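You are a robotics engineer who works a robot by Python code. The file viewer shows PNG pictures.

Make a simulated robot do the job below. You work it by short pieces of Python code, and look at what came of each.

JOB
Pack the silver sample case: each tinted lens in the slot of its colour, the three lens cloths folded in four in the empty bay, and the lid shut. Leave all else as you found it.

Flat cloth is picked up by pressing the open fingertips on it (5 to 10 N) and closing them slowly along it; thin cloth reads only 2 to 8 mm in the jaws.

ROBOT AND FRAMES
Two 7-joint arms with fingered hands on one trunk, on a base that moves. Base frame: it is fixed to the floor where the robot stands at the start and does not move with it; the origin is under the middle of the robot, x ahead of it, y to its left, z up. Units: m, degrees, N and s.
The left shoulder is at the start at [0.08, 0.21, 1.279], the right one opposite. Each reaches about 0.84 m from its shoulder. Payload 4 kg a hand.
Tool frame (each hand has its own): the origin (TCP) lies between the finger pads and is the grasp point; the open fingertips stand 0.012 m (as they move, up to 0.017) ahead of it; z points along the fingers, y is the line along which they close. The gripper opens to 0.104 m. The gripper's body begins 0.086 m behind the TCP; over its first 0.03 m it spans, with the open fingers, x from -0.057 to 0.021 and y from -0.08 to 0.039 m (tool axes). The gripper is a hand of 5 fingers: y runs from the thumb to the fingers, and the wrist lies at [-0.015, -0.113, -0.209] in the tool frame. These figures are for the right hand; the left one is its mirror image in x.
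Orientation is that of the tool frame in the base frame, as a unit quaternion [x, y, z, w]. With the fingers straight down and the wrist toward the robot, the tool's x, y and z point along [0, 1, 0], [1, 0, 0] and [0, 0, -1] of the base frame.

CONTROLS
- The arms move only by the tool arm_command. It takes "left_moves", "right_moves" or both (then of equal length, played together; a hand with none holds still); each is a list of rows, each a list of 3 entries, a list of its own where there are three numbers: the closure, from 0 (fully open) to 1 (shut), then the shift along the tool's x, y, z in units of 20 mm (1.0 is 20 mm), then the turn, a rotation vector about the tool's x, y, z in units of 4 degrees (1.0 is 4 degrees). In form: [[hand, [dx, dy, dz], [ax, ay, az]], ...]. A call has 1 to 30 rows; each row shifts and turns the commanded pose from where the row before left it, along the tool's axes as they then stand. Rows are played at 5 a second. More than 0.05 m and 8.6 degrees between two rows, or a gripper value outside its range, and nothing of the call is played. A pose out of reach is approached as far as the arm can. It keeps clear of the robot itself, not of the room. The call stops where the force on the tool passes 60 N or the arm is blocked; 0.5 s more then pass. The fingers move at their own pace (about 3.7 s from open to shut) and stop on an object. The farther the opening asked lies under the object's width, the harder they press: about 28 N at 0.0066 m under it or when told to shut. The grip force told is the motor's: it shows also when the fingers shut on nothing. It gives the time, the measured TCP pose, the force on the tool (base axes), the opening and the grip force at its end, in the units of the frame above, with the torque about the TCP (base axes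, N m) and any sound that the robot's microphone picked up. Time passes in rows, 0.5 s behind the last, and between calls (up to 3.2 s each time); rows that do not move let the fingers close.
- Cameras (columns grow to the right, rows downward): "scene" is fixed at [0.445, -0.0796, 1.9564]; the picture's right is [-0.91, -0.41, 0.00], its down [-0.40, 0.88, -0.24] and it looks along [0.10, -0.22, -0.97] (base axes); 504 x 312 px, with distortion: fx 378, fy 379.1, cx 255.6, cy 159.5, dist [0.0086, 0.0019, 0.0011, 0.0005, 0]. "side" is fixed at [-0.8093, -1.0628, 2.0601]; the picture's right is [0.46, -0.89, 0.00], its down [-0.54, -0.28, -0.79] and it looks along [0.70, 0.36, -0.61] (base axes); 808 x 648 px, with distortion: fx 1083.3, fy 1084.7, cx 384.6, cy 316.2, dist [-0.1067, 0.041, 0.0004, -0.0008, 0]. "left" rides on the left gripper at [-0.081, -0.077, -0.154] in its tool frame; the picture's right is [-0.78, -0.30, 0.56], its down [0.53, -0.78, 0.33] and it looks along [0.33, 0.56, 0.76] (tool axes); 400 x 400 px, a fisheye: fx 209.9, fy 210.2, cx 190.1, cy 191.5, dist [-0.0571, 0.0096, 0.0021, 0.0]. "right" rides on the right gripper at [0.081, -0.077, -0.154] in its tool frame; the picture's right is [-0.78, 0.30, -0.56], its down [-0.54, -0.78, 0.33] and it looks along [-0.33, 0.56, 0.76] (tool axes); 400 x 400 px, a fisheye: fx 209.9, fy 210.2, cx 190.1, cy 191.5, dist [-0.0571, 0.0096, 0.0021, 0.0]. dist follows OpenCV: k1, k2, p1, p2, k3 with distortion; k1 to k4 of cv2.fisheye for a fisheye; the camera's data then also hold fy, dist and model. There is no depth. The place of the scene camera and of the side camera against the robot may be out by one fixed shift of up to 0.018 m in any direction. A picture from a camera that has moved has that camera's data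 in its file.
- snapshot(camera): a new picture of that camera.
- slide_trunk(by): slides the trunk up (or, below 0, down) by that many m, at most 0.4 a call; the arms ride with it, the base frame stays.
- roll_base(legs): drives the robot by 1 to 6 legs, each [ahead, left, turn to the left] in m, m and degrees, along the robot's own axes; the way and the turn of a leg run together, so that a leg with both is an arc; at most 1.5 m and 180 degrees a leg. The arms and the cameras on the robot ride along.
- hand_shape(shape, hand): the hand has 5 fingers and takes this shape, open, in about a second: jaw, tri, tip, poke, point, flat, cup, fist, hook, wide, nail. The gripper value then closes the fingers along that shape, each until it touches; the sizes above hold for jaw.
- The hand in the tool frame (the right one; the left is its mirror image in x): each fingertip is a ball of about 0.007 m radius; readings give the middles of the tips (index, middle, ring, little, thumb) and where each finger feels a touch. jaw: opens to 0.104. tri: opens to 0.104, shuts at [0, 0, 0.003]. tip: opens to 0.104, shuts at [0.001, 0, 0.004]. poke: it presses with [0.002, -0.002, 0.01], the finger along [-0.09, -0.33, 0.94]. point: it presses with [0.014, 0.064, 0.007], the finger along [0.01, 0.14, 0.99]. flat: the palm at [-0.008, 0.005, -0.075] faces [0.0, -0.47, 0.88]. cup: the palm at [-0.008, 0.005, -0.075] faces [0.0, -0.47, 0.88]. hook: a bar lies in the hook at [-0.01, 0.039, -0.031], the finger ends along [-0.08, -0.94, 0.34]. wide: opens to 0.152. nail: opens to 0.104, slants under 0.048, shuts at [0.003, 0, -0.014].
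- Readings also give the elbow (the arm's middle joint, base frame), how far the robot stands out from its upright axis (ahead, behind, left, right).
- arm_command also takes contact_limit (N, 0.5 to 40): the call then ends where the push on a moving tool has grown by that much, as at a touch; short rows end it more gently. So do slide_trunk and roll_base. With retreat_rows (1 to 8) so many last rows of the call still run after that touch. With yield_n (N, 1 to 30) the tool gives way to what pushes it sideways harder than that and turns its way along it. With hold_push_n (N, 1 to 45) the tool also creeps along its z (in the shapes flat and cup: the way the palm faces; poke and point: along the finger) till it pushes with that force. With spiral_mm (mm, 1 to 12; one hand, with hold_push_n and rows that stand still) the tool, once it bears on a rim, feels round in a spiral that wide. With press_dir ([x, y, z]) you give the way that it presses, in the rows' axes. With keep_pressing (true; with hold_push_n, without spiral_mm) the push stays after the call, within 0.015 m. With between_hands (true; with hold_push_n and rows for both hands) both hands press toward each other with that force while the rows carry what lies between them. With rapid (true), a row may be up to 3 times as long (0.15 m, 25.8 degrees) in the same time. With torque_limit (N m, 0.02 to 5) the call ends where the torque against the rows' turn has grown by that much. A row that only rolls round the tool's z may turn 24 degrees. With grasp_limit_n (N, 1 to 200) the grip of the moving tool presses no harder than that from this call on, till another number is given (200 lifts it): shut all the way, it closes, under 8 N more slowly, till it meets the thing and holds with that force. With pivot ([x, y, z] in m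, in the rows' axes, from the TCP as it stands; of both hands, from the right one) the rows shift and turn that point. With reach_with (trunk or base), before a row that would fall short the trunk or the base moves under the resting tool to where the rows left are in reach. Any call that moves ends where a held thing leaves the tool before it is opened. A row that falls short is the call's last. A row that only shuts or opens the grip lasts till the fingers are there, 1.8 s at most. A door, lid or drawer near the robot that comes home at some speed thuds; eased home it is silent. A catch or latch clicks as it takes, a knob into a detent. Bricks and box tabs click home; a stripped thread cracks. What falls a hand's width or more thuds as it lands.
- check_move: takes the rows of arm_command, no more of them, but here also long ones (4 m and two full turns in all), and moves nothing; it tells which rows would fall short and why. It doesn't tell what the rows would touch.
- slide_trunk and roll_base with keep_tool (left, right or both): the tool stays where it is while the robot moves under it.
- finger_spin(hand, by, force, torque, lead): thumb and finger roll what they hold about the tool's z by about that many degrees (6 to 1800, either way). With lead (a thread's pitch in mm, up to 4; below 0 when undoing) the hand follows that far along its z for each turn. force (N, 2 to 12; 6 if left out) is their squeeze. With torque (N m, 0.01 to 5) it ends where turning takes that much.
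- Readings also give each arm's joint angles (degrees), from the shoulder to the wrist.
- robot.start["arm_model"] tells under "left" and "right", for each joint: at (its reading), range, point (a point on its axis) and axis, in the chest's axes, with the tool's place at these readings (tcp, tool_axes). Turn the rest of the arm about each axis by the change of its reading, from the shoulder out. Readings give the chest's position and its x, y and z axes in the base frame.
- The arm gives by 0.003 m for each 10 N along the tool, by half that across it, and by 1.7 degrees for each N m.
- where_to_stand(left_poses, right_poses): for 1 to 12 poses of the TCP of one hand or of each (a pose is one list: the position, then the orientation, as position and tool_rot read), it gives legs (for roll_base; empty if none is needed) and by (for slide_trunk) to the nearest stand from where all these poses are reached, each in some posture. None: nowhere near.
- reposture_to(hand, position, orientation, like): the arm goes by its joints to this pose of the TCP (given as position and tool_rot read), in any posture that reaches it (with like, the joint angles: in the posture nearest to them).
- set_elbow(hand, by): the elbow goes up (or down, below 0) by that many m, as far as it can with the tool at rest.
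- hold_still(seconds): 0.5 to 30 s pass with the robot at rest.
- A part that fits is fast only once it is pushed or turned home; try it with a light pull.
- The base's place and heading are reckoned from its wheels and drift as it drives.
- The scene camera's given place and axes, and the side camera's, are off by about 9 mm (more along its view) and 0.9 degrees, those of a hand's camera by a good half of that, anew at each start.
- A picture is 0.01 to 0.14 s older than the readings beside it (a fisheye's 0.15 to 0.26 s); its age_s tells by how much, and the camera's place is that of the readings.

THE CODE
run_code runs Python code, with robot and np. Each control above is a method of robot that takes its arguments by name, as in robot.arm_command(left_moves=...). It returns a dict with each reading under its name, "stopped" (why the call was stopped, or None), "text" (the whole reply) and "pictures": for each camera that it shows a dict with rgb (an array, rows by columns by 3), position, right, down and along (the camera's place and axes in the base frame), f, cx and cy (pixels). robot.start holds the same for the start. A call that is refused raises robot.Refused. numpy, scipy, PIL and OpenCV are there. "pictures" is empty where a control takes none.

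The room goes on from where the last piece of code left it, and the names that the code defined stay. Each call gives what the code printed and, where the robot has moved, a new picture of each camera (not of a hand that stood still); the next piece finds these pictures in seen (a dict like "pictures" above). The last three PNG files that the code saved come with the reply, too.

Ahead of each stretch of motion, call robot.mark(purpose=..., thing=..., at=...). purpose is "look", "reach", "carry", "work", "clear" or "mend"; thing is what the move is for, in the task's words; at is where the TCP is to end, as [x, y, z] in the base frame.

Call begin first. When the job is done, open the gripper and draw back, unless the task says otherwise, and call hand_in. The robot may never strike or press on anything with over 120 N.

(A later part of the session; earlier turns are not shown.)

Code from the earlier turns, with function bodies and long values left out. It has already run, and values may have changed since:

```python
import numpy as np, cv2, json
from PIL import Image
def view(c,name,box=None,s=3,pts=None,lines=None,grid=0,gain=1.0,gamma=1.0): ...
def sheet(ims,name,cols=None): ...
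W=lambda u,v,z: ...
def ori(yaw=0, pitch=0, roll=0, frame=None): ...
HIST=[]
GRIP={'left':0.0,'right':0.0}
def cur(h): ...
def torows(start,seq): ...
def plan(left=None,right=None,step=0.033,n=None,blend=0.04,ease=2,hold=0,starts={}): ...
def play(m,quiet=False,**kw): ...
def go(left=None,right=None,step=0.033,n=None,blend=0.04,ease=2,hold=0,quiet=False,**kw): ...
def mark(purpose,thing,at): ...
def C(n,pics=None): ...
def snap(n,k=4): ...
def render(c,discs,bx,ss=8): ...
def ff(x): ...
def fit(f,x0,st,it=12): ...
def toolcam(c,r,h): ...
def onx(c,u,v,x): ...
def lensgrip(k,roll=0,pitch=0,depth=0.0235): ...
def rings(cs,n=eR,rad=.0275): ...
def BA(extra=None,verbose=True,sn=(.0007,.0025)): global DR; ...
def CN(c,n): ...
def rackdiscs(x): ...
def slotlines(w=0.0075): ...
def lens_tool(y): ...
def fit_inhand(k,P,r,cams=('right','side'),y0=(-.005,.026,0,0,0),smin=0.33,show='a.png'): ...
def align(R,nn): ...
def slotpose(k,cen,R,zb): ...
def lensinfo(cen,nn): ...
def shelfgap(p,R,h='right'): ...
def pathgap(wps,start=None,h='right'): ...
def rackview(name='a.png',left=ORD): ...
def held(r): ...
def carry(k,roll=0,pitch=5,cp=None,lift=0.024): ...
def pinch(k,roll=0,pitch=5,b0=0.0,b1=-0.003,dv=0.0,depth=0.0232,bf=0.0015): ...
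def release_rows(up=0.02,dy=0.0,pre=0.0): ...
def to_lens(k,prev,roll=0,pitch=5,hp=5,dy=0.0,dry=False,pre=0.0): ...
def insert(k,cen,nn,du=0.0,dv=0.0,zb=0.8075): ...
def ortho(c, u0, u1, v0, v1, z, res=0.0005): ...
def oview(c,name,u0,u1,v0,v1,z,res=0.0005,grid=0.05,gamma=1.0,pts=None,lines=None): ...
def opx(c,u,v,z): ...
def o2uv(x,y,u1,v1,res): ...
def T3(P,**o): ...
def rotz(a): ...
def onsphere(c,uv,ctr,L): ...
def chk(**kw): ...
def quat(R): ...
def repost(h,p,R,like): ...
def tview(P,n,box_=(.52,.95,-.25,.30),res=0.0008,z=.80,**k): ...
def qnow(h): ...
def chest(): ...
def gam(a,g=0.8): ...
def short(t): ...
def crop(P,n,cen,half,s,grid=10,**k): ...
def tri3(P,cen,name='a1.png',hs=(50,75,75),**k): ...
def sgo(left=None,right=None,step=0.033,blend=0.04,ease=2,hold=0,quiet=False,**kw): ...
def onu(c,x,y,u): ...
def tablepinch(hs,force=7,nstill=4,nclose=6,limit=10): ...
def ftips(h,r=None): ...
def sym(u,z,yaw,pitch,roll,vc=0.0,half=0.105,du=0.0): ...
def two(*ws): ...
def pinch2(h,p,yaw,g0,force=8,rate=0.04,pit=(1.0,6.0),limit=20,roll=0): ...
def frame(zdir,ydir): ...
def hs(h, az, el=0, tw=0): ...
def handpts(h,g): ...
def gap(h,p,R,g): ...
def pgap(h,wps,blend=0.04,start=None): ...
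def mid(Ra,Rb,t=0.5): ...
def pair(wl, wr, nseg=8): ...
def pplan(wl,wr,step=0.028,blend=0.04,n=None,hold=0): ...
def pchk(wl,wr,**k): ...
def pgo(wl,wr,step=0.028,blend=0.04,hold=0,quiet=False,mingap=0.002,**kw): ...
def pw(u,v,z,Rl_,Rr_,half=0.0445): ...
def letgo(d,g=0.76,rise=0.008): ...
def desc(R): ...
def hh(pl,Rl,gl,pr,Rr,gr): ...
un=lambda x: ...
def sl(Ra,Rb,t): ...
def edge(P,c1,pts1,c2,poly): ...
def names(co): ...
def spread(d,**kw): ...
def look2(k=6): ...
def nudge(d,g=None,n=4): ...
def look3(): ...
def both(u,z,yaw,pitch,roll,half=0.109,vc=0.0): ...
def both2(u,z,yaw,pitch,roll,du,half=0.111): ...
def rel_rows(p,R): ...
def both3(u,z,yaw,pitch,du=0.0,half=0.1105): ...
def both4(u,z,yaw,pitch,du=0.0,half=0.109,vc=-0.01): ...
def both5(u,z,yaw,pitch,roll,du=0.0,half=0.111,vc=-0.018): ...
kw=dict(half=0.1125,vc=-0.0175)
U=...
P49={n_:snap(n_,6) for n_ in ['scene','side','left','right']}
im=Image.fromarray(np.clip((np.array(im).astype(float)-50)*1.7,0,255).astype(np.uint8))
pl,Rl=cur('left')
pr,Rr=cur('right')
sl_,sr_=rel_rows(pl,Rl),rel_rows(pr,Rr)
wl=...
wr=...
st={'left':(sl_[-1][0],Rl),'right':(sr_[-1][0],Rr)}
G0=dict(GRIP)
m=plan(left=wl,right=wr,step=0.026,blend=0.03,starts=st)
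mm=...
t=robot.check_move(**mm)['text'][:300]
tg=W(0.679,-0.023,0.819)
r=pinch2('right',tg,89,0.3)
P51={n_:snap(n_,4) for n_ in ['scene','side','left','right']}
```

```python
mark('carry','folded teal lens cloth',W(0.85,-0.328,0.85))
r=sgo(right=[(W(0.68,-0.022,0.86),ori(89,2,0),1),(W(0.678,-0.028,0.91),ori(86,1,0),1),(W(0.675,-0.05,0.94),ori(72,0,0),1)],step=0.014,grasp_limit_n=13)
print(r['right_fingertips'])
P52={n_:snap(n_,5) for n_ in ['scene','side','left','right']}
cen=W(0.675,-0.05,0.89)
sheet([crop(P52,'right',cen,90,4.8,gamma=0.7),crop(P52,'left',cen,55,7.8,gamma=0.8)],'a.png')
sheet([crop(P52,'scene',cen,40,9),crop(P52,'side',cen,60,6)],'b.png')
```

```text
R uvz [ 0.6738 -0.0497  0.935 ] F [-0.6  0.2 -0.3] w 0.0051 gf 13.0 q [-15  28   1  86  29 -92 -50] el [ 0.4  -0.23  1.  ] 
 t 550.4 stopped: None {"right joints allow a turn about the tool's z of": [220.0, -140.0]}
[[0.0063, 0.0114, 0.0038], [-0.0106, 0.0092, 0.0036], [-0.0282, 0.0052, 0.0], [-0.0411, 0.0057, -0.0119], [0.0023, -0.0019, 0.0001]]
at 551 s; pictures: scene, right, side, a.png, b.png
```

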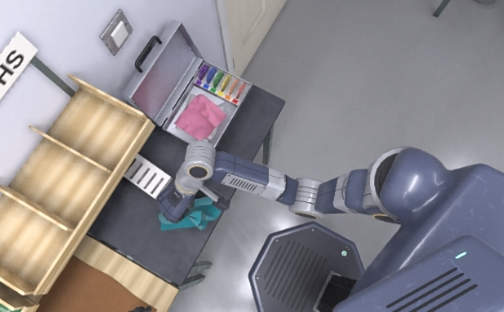

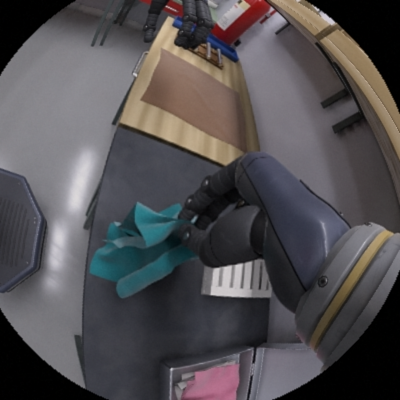

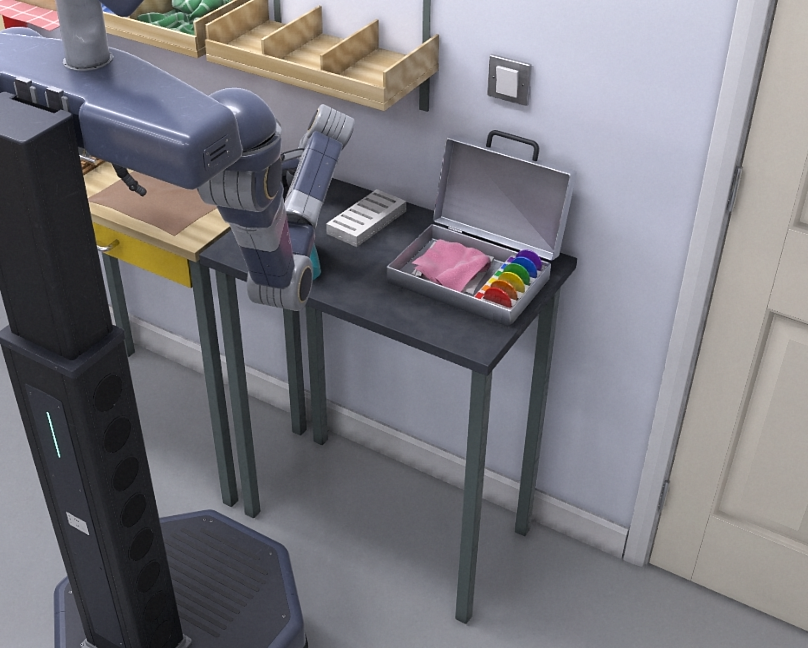

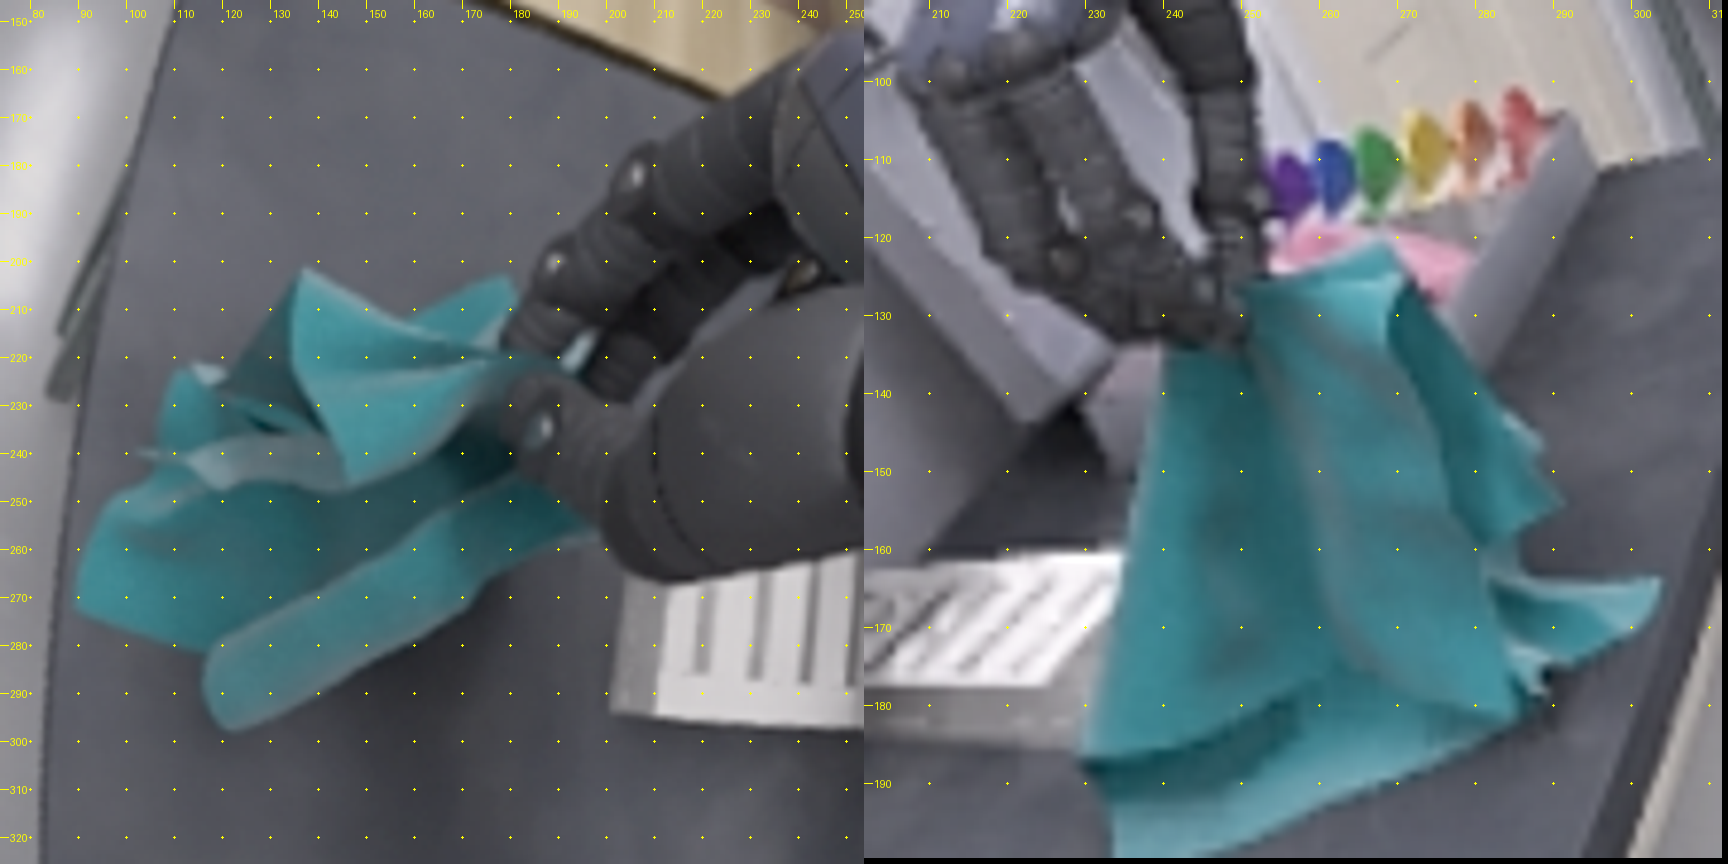

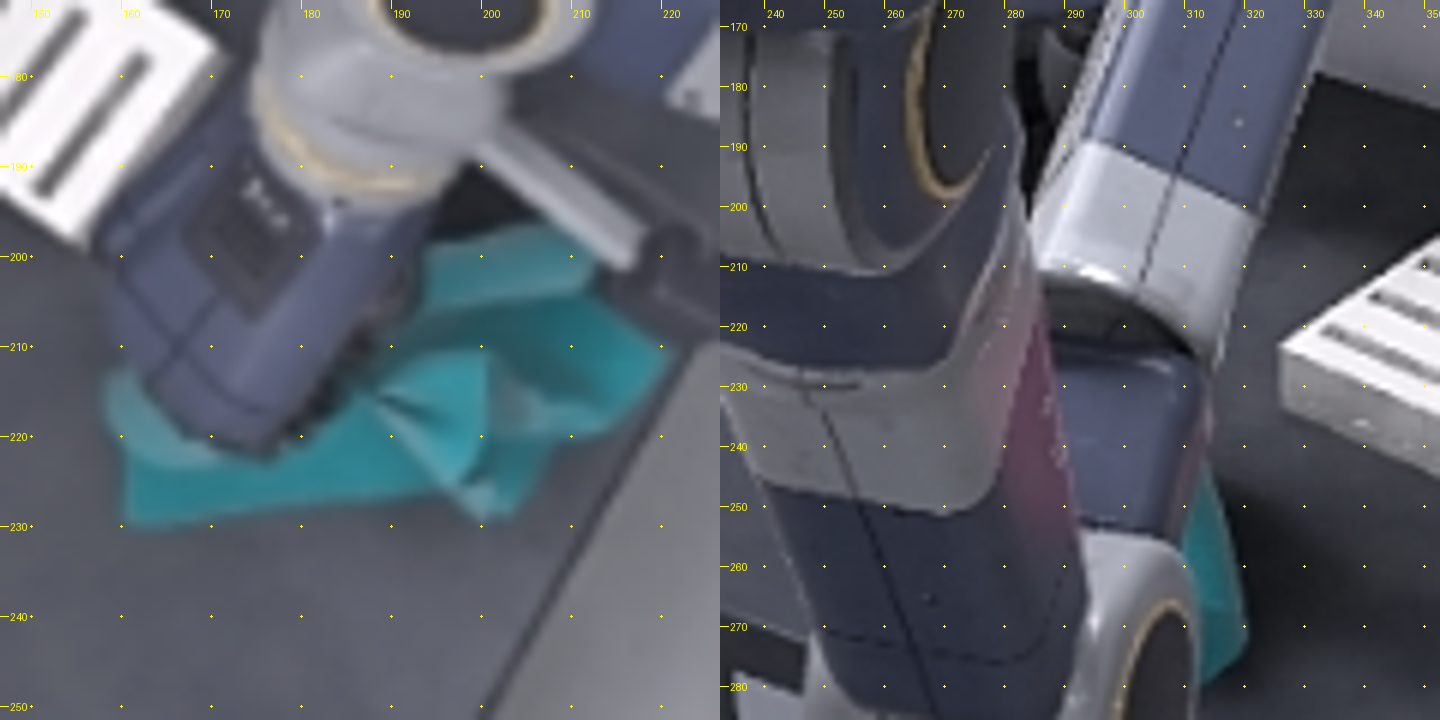

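```python
P52={n_:snap(n_,12) for n_ in ['scene','side','left','right']}
sheet([view(C('left',P52),None,box=(215,110,315,215),s=9,gamma=0.8,grid=10),view(C('right',P52),None,box=(80,190,210,310),s=7.5,gamma=0.7,grid=10)],'a.png')
sheet([tview(P52,n_,box_=(.56,.80,-.19,.15),res=0.00055,z=0.803) for n_ in ('scene','left','right')],'b.png')
```

```text
at 551 s; pictures: a.png, b.png
```

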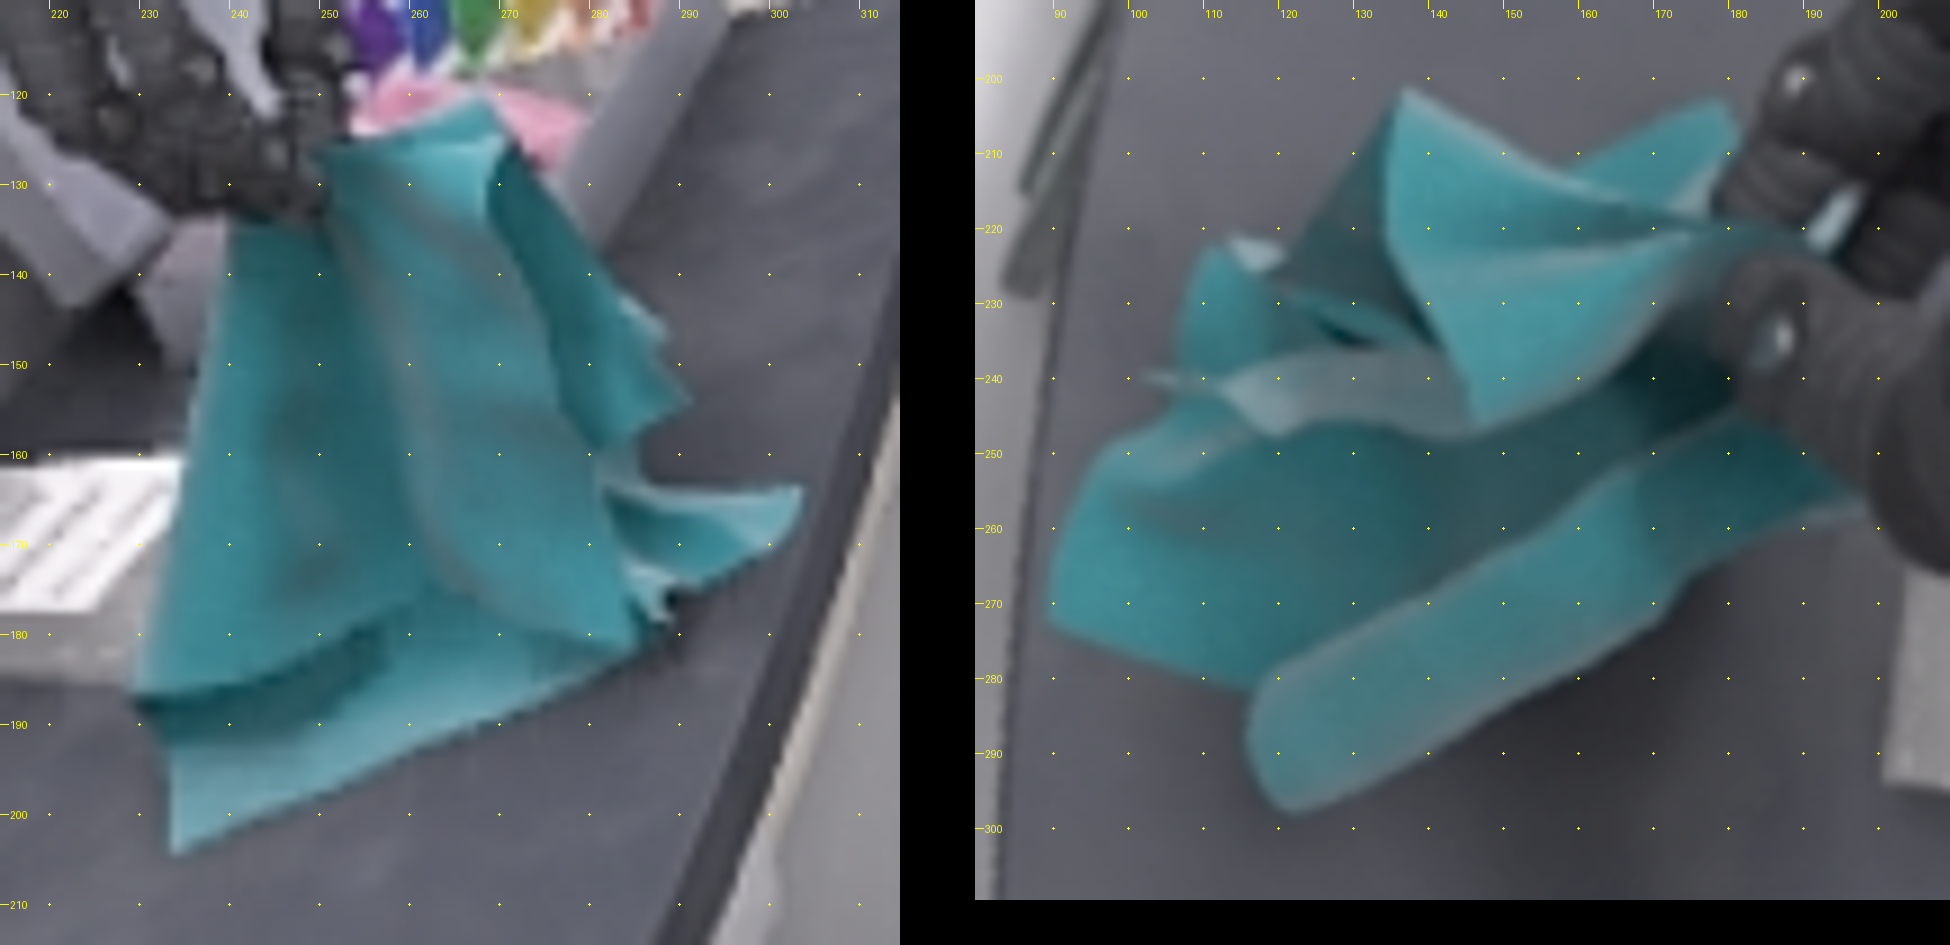

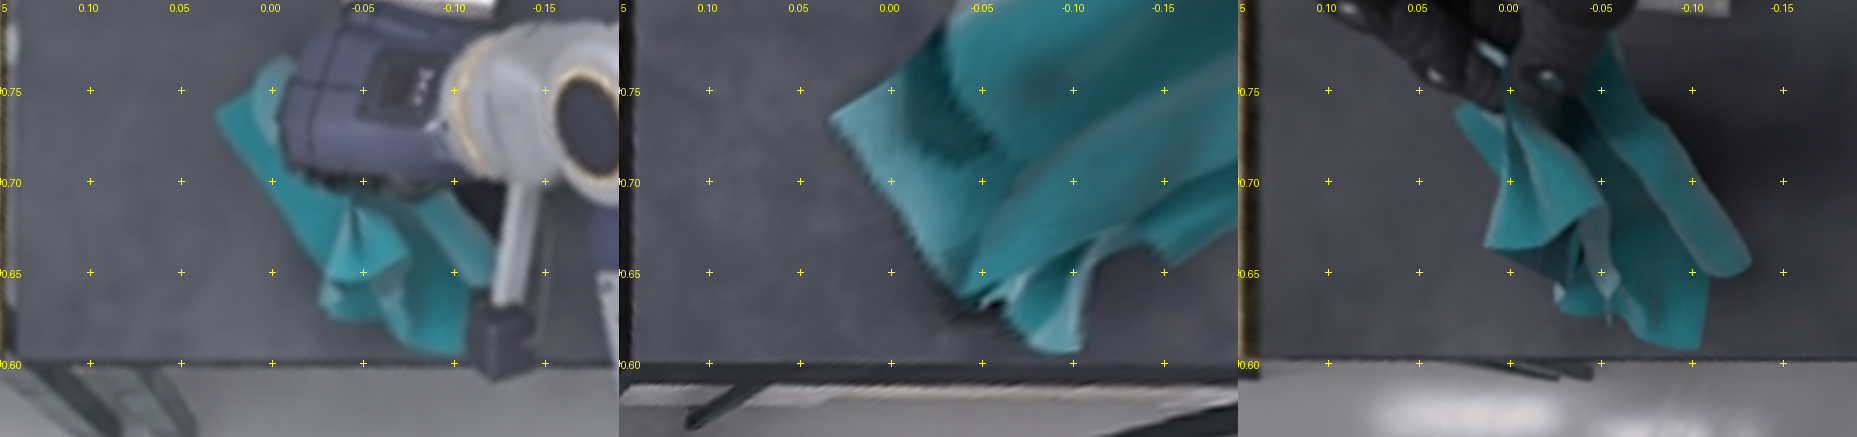

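```python
for nm,o in [('TL',dict(left=(286,181),right=(113,221))),('TR',dict(left=(291,154),right=(102,240))),('TR2',dict(left=(287,145),right=(120,248))),('TR3',dict(left=(283,159),right=(120,228))),('ridgeL',dict(left=(269,129),right=(137,201))),('ridgeR',dict(left=(268,121),right=(147,246))),('mid',dict(left=(271,124),right=(135,222))),('BL',dict(left=(233.5,204),scene=(160.5,229.5))),('BR',dict(left=(303,164),right=(89,272))),('foldL',dict(left=(229,187),right=(179,203))),('x',dict(left=(288,178),right=(109,223)))]:
    print(nm,T3(P52,**o))
for i in (105,106,107,108,124,125,126,127): print(i,HIST[i]['right_width'],HIST[i]['right_finger_force'],HIST[i]['right_fingertips'][0],HIST[i]['right_fingertips'][4])
view(C('scene',P52),'a.png',box=(150,185,230,240),s=16,grid=10,gamma=0.8)
```

```text
TL (array([ 0.6296, -0.0271,  0.8126]), array([0.0013, 0.0013]))
TR (array([ 0.6131, -0.062 ,  0.8536]), array([0., 0.]))
TR2 (array([ 0.6253, -0.071 ,  0.8713]), array([0.0062, 0.0062]))
TR3 (array([ 0.6296, -0.0444,  0.8545]), array([0.003, 0.003]))
ridgeL (array([ 0.6258, -0.033 ,  0.9266]), array([0.0012, 0.0012]))
ridgeR (array([ 0.6393, -0.0706,  0.9297]), array([0.0006, 0.0006]))
mid (array([ 0.6266, -0.0522,  0.9284]), array([0.0007, 0.0007]))
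BL (array([0.7384, 0.0319, 0.802 ]), array([0., 0.]))
BR (array([ 0.6085, -0.1024,  0.8026]), array([0.0005, 0.0005]))
foldL (array([0.7279, 0.021 , 0.8379]), array([0.0083, 0.0083]))
x (array([ 0.6244, -0.0318,  0.8163]), array([0.0006, 0.0006]))
105 0.0717 0.0 [0.0061, 0.044, 0.0043] [-0.0002, -0.0444, 0.003]
106 0.0129 20.1 [0.0057, 0.0126, 0.0032] [0.0011, -0.0012, -0.0015]
107 0.0095 13.0 [0.0062, 0.0133, 0.0029] [0.0016, -0.0018, 0.0002]
108 0.0092 13.2 [0.0059, 0.0116, 0.0034] [0.0006, -0.0019, 0.0004]
124 0.0721 0.1 [0.006, 0.0436, 0.0043] [-0.0002, -0.0443, 0.0039]
125 0.0102 19.6 [0.0056, 0.0115, 0.0031] [0.0018, -0.0024, -0.0005]
126 0.0061 13.3 [0.0053, 0.0115, 0.0035] [0.0012, -0.0034, 0.0006]
127 0.0061 13.2 [0.0053, 0.0115, 0.0035] [0.0012, -0.0034, 0.0006]
at 551 s; pictures: a.png
```

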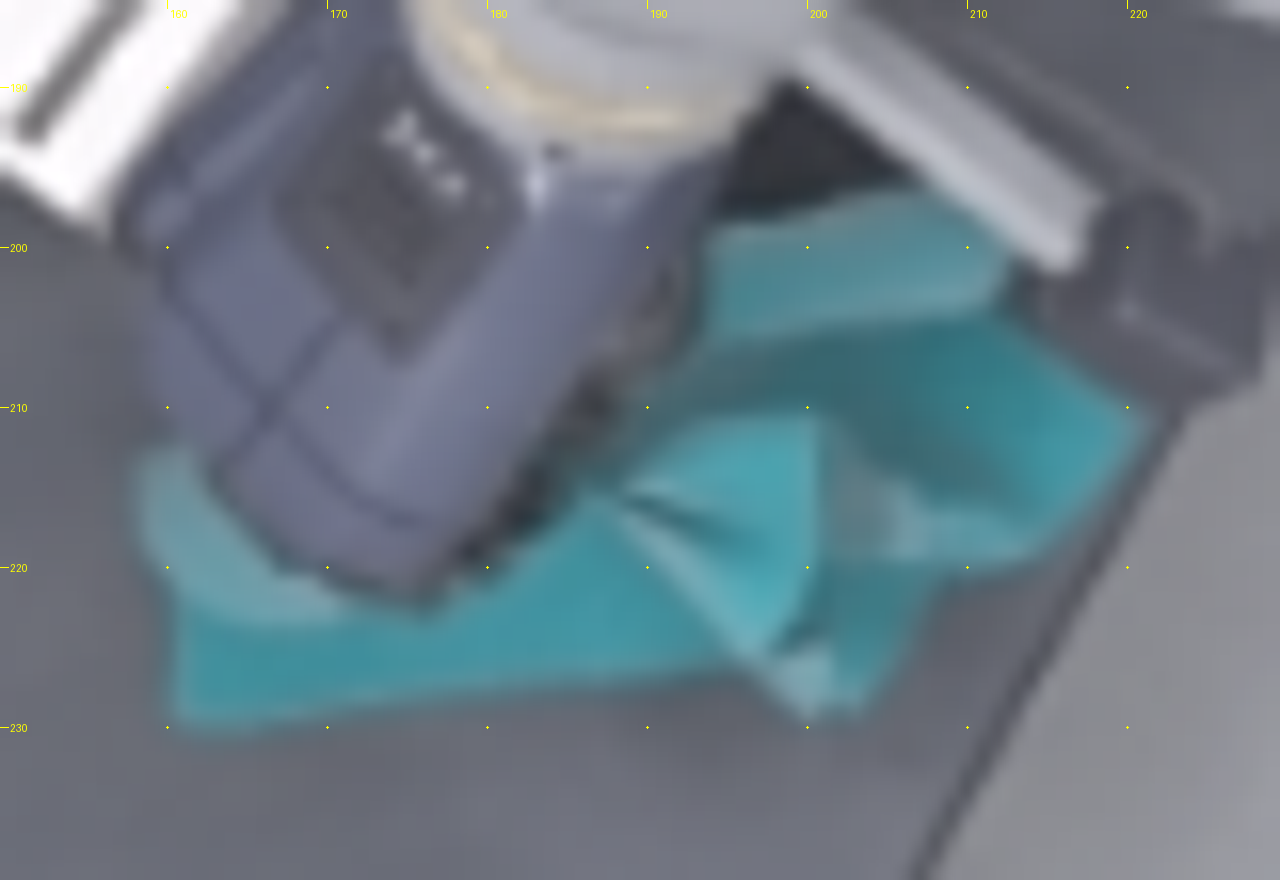

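```python
pr,Rr=cur('right'); gm=W(0.639,-0.043,0.930)
for az in (15,25,35):
  for pit in (72,62,52):
    R_=ori(-az,pit,0); zh=un(R_[:,2]*np.array([1,1,0]))
    w=[(W(0.585,0.08,0.95),sl(cur('left')[1],R_,0.6),0.6),(gm-0.045*zh+R_[:,1]*0.008,R_,0.66),(gm+R_[:,1]*0.008,R_,0.66)]
    print(az,pit,short(chk(left=w))[:70],hh(gm+R_[:,1]*0.008,R_,0.66,pr,Rr,1),hh(gm,R_,1,pr,Rr,1))
```

```text
15 72 OK (0.005, 8, 1) (0.0102, 4, 0)
15 62 OK (0.0006, 8, 1) (0.0092, 4, 0)
15 52 OK (-0.0018, 8, 1) (0.0084, 4, 0)
25 72 OK (0.0001, 8, 1) (0.0084, 4, 0)
25 62 OK (-0.004, 8, 1) (0.0074, 4, 0)
25 52 OK (-0.0054, 8, 1) (0.0066, 4, 0)
35 72 OK (-0.004, 8, 1) (0.0069, 4, 0)
35 62 OK (-0.0068, 8, 1) (0.0059, 4, 0)
35 52 OK (-0.0057, 8, 1) (0.0052, 4, 0)
at 551 s; pictures: scene, side
```

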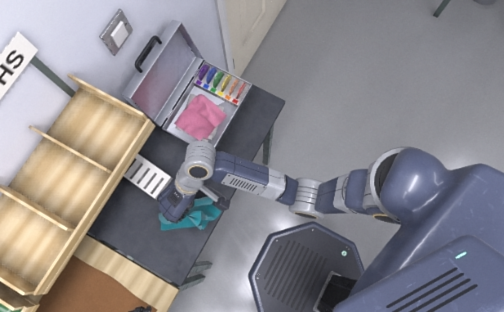

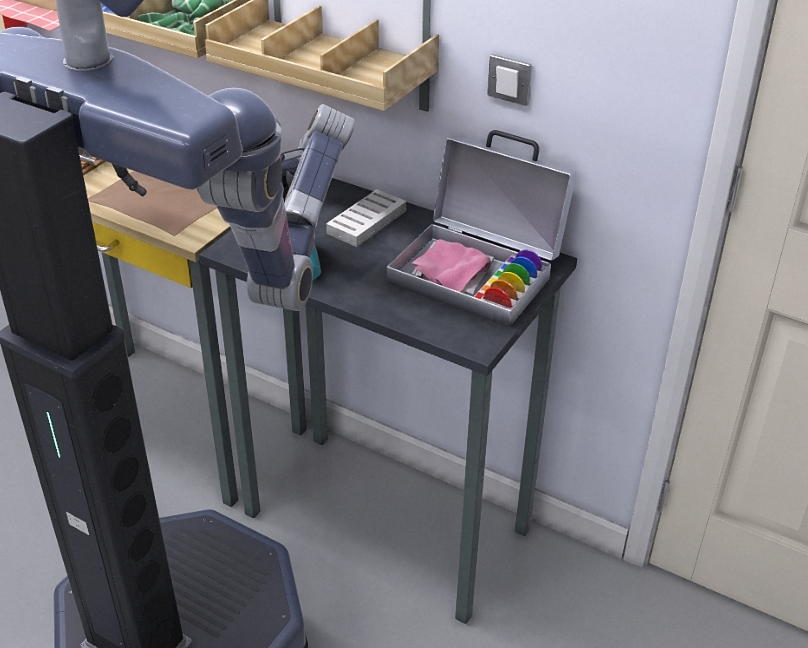

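```python
for az,pit in ((12,80),(15,80),(8,76)):
    R_=ori(-az,pit,0); zh=un(R_[:,2]*np.array([1,1,0]))
    w=[(W(0.58,0.08,0.95),sl(cur('left')[1],R_,0.6),0.6),(gm-0.045*zh+R_[:,1]*0.005,R_,0.72),(gm+R_[:,1]*0.005,R_,0.72)]
    print(az,pit,short(chk(left=w))[:70],hh(gm+R_[:,1]*0.005,R_,0.72,pr,Rr,1),hh(gm,R_,1,pr,Rr,1))
Rm=ori(-14,78,0); zh=un(Rm[:,2]*np.array([1,1,0]))
w=[(W(0.58,0.08,0.95),sl(cur('left')[1],Rm,0.6),0.6),(gm-0.05*zh+W(0,0.015,0.004),Rm,0.72),(gm-0.04*zh+Rm[:,1]*0.004,Rm,0.72)]
mark('mend','middle of the teal lens cloth edge',gm)
r=sgo(left=w,step=0.028,blend=0.02)
P53={n_:snap(n_,10) for n_ in ['scene','left','right']}
sheet([crop(P53,'left',gm,60,7.5,gamma=0.7,pts=[gm]),crop(P53,'right',gm,60,7.5,gamma=0.7,pts=[gm])],'a.png')
view(C('left',P53),'b.png',s=2.4,gamma=0.8)
```

```text
12 80 OK (0.0114, 4, 1) (0.0118, 4, 0)
15 80 OK (0.0112, 4, 1) (0.0112, 4, 0)
8 76 OK (0.0106, 4, 1) (0.0121, 4, 0)
L uvz [ 0.6014 -0.0334  0.9343] F [-1.1 -3.1  0.1] w 0.0296 gf 0.1 q [  86  -52  -24   78   97  -94 -154] el [ 0.25 -0.09  1.11] 
 t 554.7 stopped: None {"left joints allow a turn about the tool's z of": [40.0, -70.0]}
at 555 s; pictures: scene, left, side, a.png, b.png
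```

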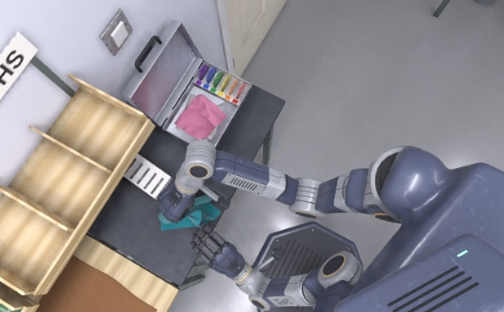

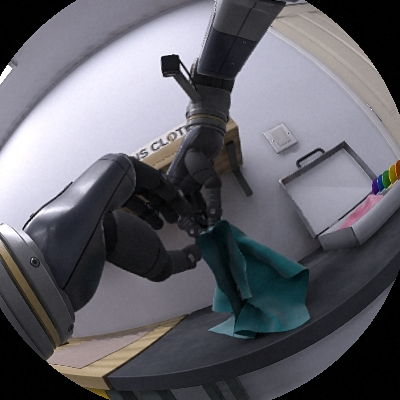

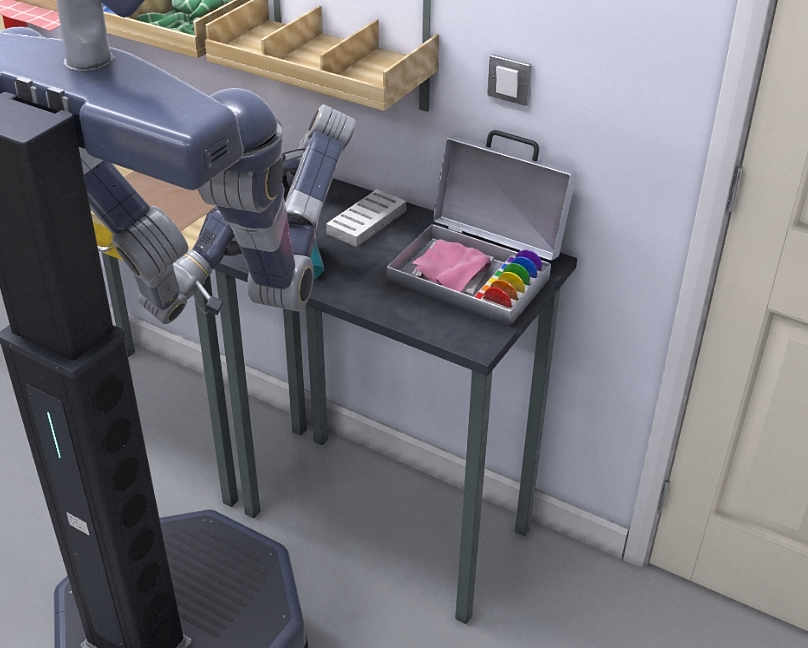

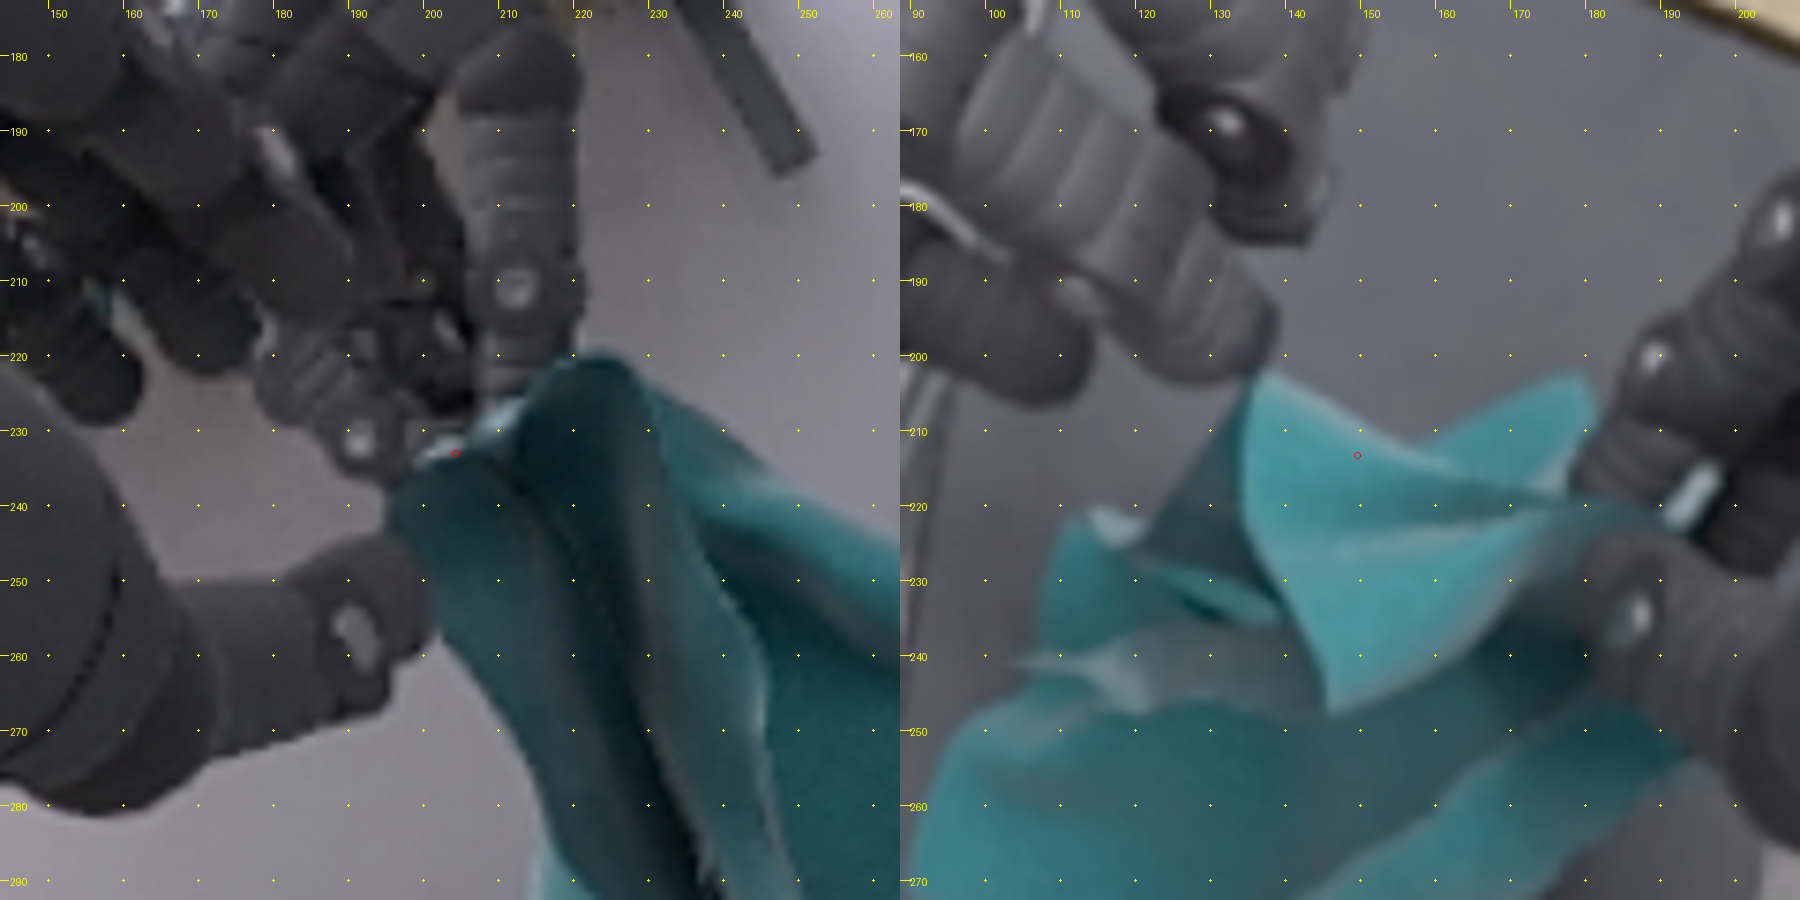

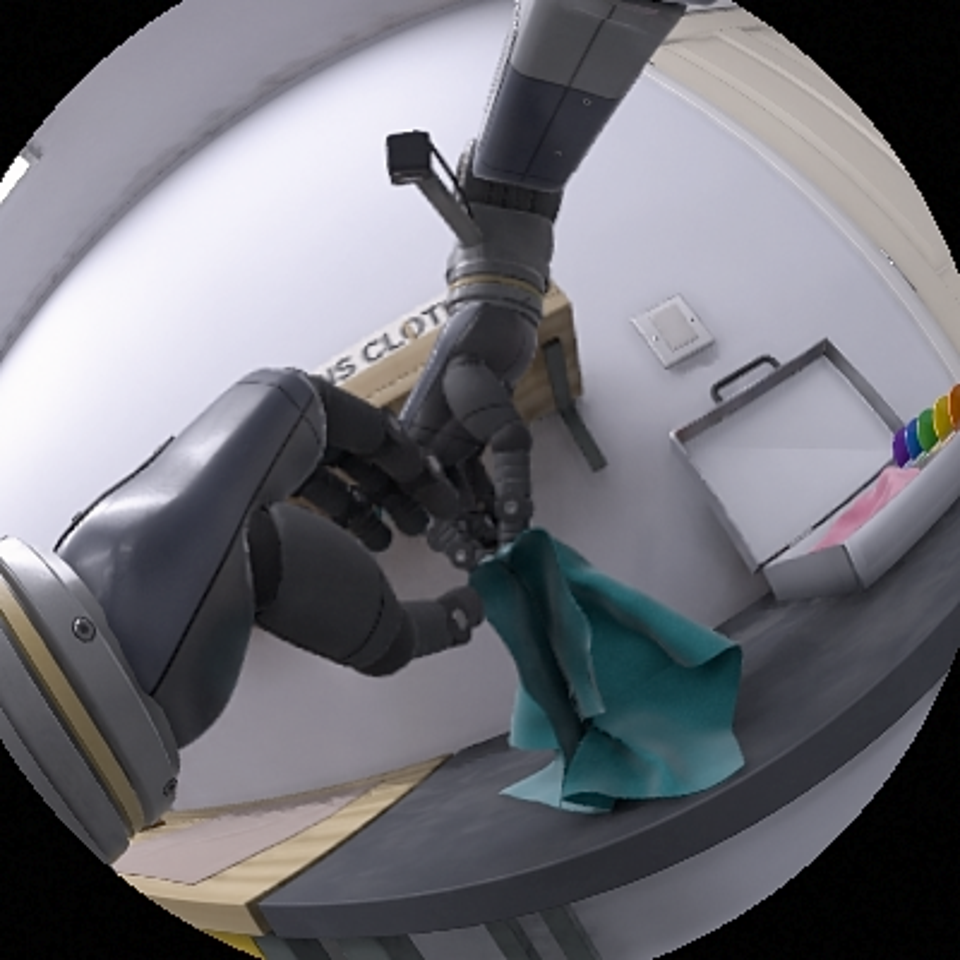

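```python
sheet([view(C('left',P53),None,box=(185,210,320,345),s=7,gamma=0.55,grid=10),view(C('right',P53),None,box=(85,190,185,290),s=9,gamma=0.6,grid=10)],'a.png')
print('ridgeL',T3(P53,left=(195,240),right=(137,202)),'mid',T3(P53,left=(207,231),right=(134.5,222)),'ridgeR',T3(P53,left=(225,219.5),right=(146,247)))
print('TR',T3(P53,left=(251,296),right=(103,241)),'TL',T3(P53,left=(234,334),right=(113,221)))
```

```text
ridgeL (array([ 0.6274, -0.0337,  0.9255]), array([0.0005, 0.0005])) mid (array([ 0.6268, -0.0506,  0.9278]), array([0.0024, 0.0024])) ridgeR (array([ 0.6381, -0.071 ,  0.9322]), array([0.002, 0.002]))
TR (array([ 0.6148, -0.062 ,  0.8514]), array([0.0018, 0.0018])) TL (array([ 0.6302, -0.0278,  0.8161]), array([0.0008, 0.0008]))
at 555 s; pictures: a.png
```

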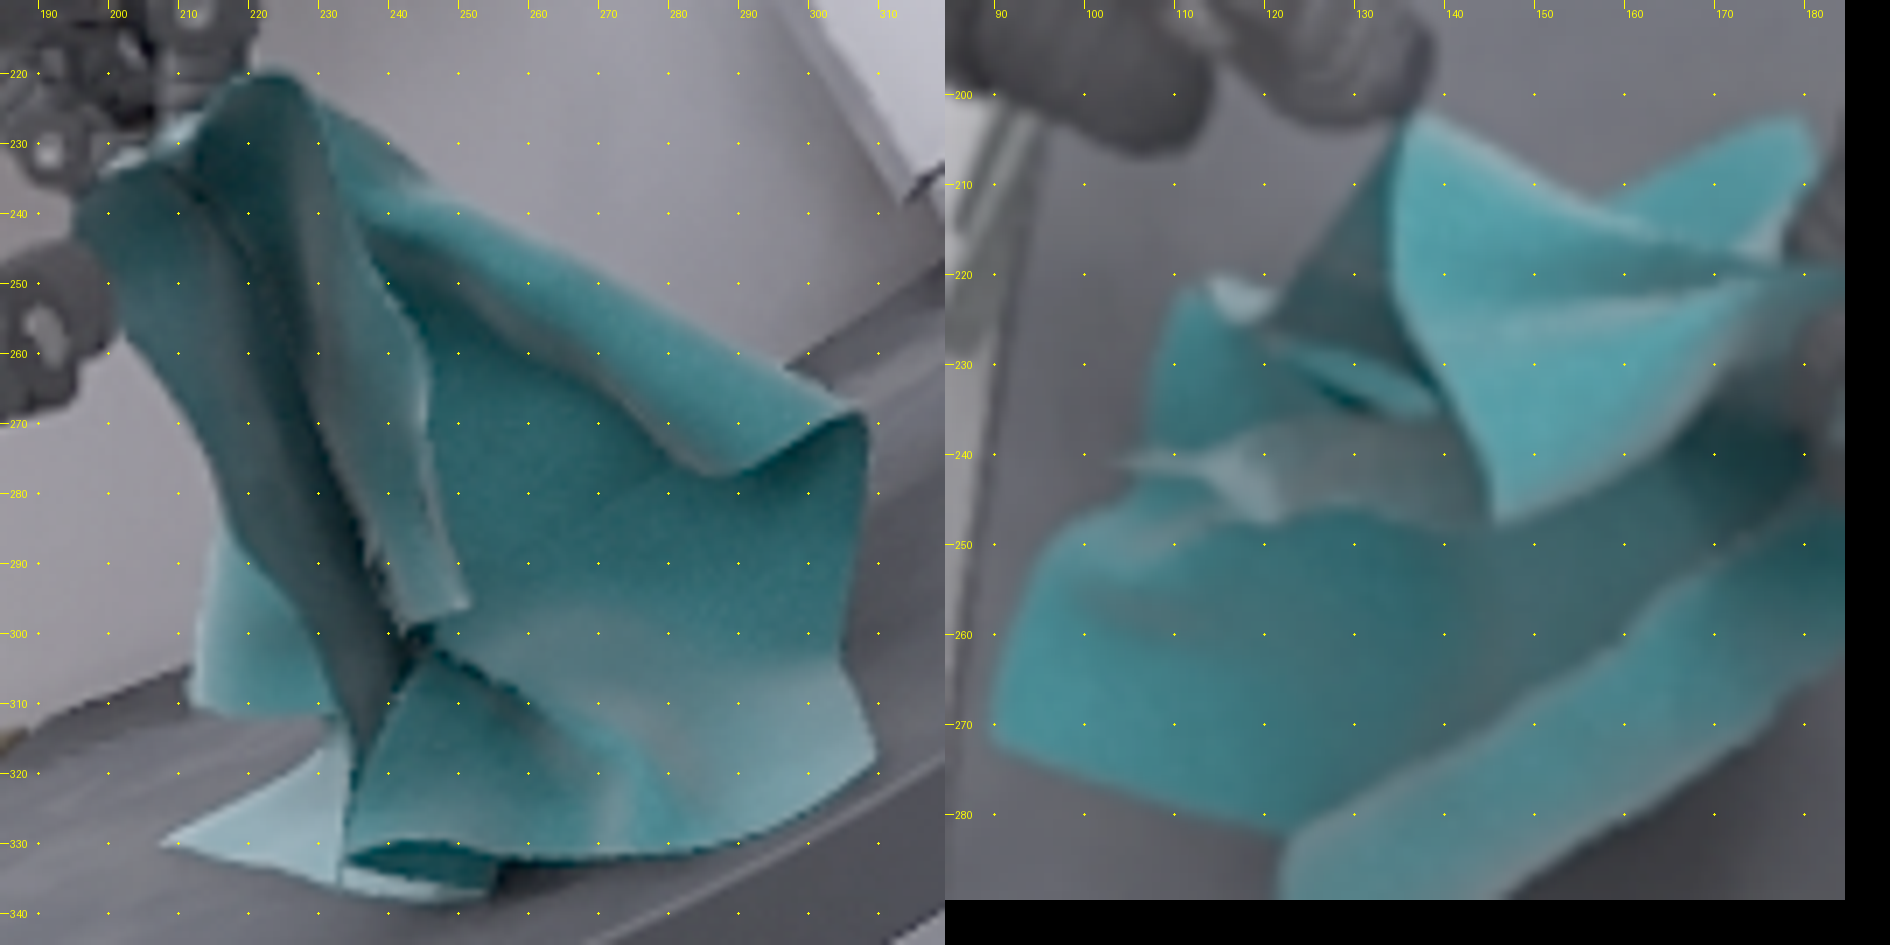

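```python
off=lambda g_:Rm@np.array([0,-(0.052*(1-g_)+0.008),0.003])
tin=W(0.639,-0.0445,0.917); tcl=W(0.639,-0.0435,0.921)
print(hh(tin-off(0.72),Rm,0.72,pr,Rr,1),hh(tcl-off(1),Rm,1,pr,Rr,1))
r=go(left=[(tin+W(-0.024,0.001,0)-off(0.72),Rm,0.72),(tin-off(0.72),Rm,0.72)],step=0.012,blend=0.01)
P54={n_:snap(n_,5) for n_ in ['left','right']}
sheet([crop(P54,'left',gm,50,9,gamma=0.55),crop(P54,'right',gm,50,9,gamma=0.7)],'a.png')
```

```text
(0.0087, 8, 1) (0.0121, 4, 0)
L uvz [ 0.6407 -0.0451  0.9395] F [-1.  -0.7 -1.5] w 0.0296 gf 0.0 q [  89  -51  -32   75   97  -87 -155] el [ 0.26 -0.08  1.1 ] 
 t 556.3 stopped: None {"left joints allow a turn about the tool's z of": [40.0, -80.0]}
at 556 s; pictures: scene, left, side, a.png
```

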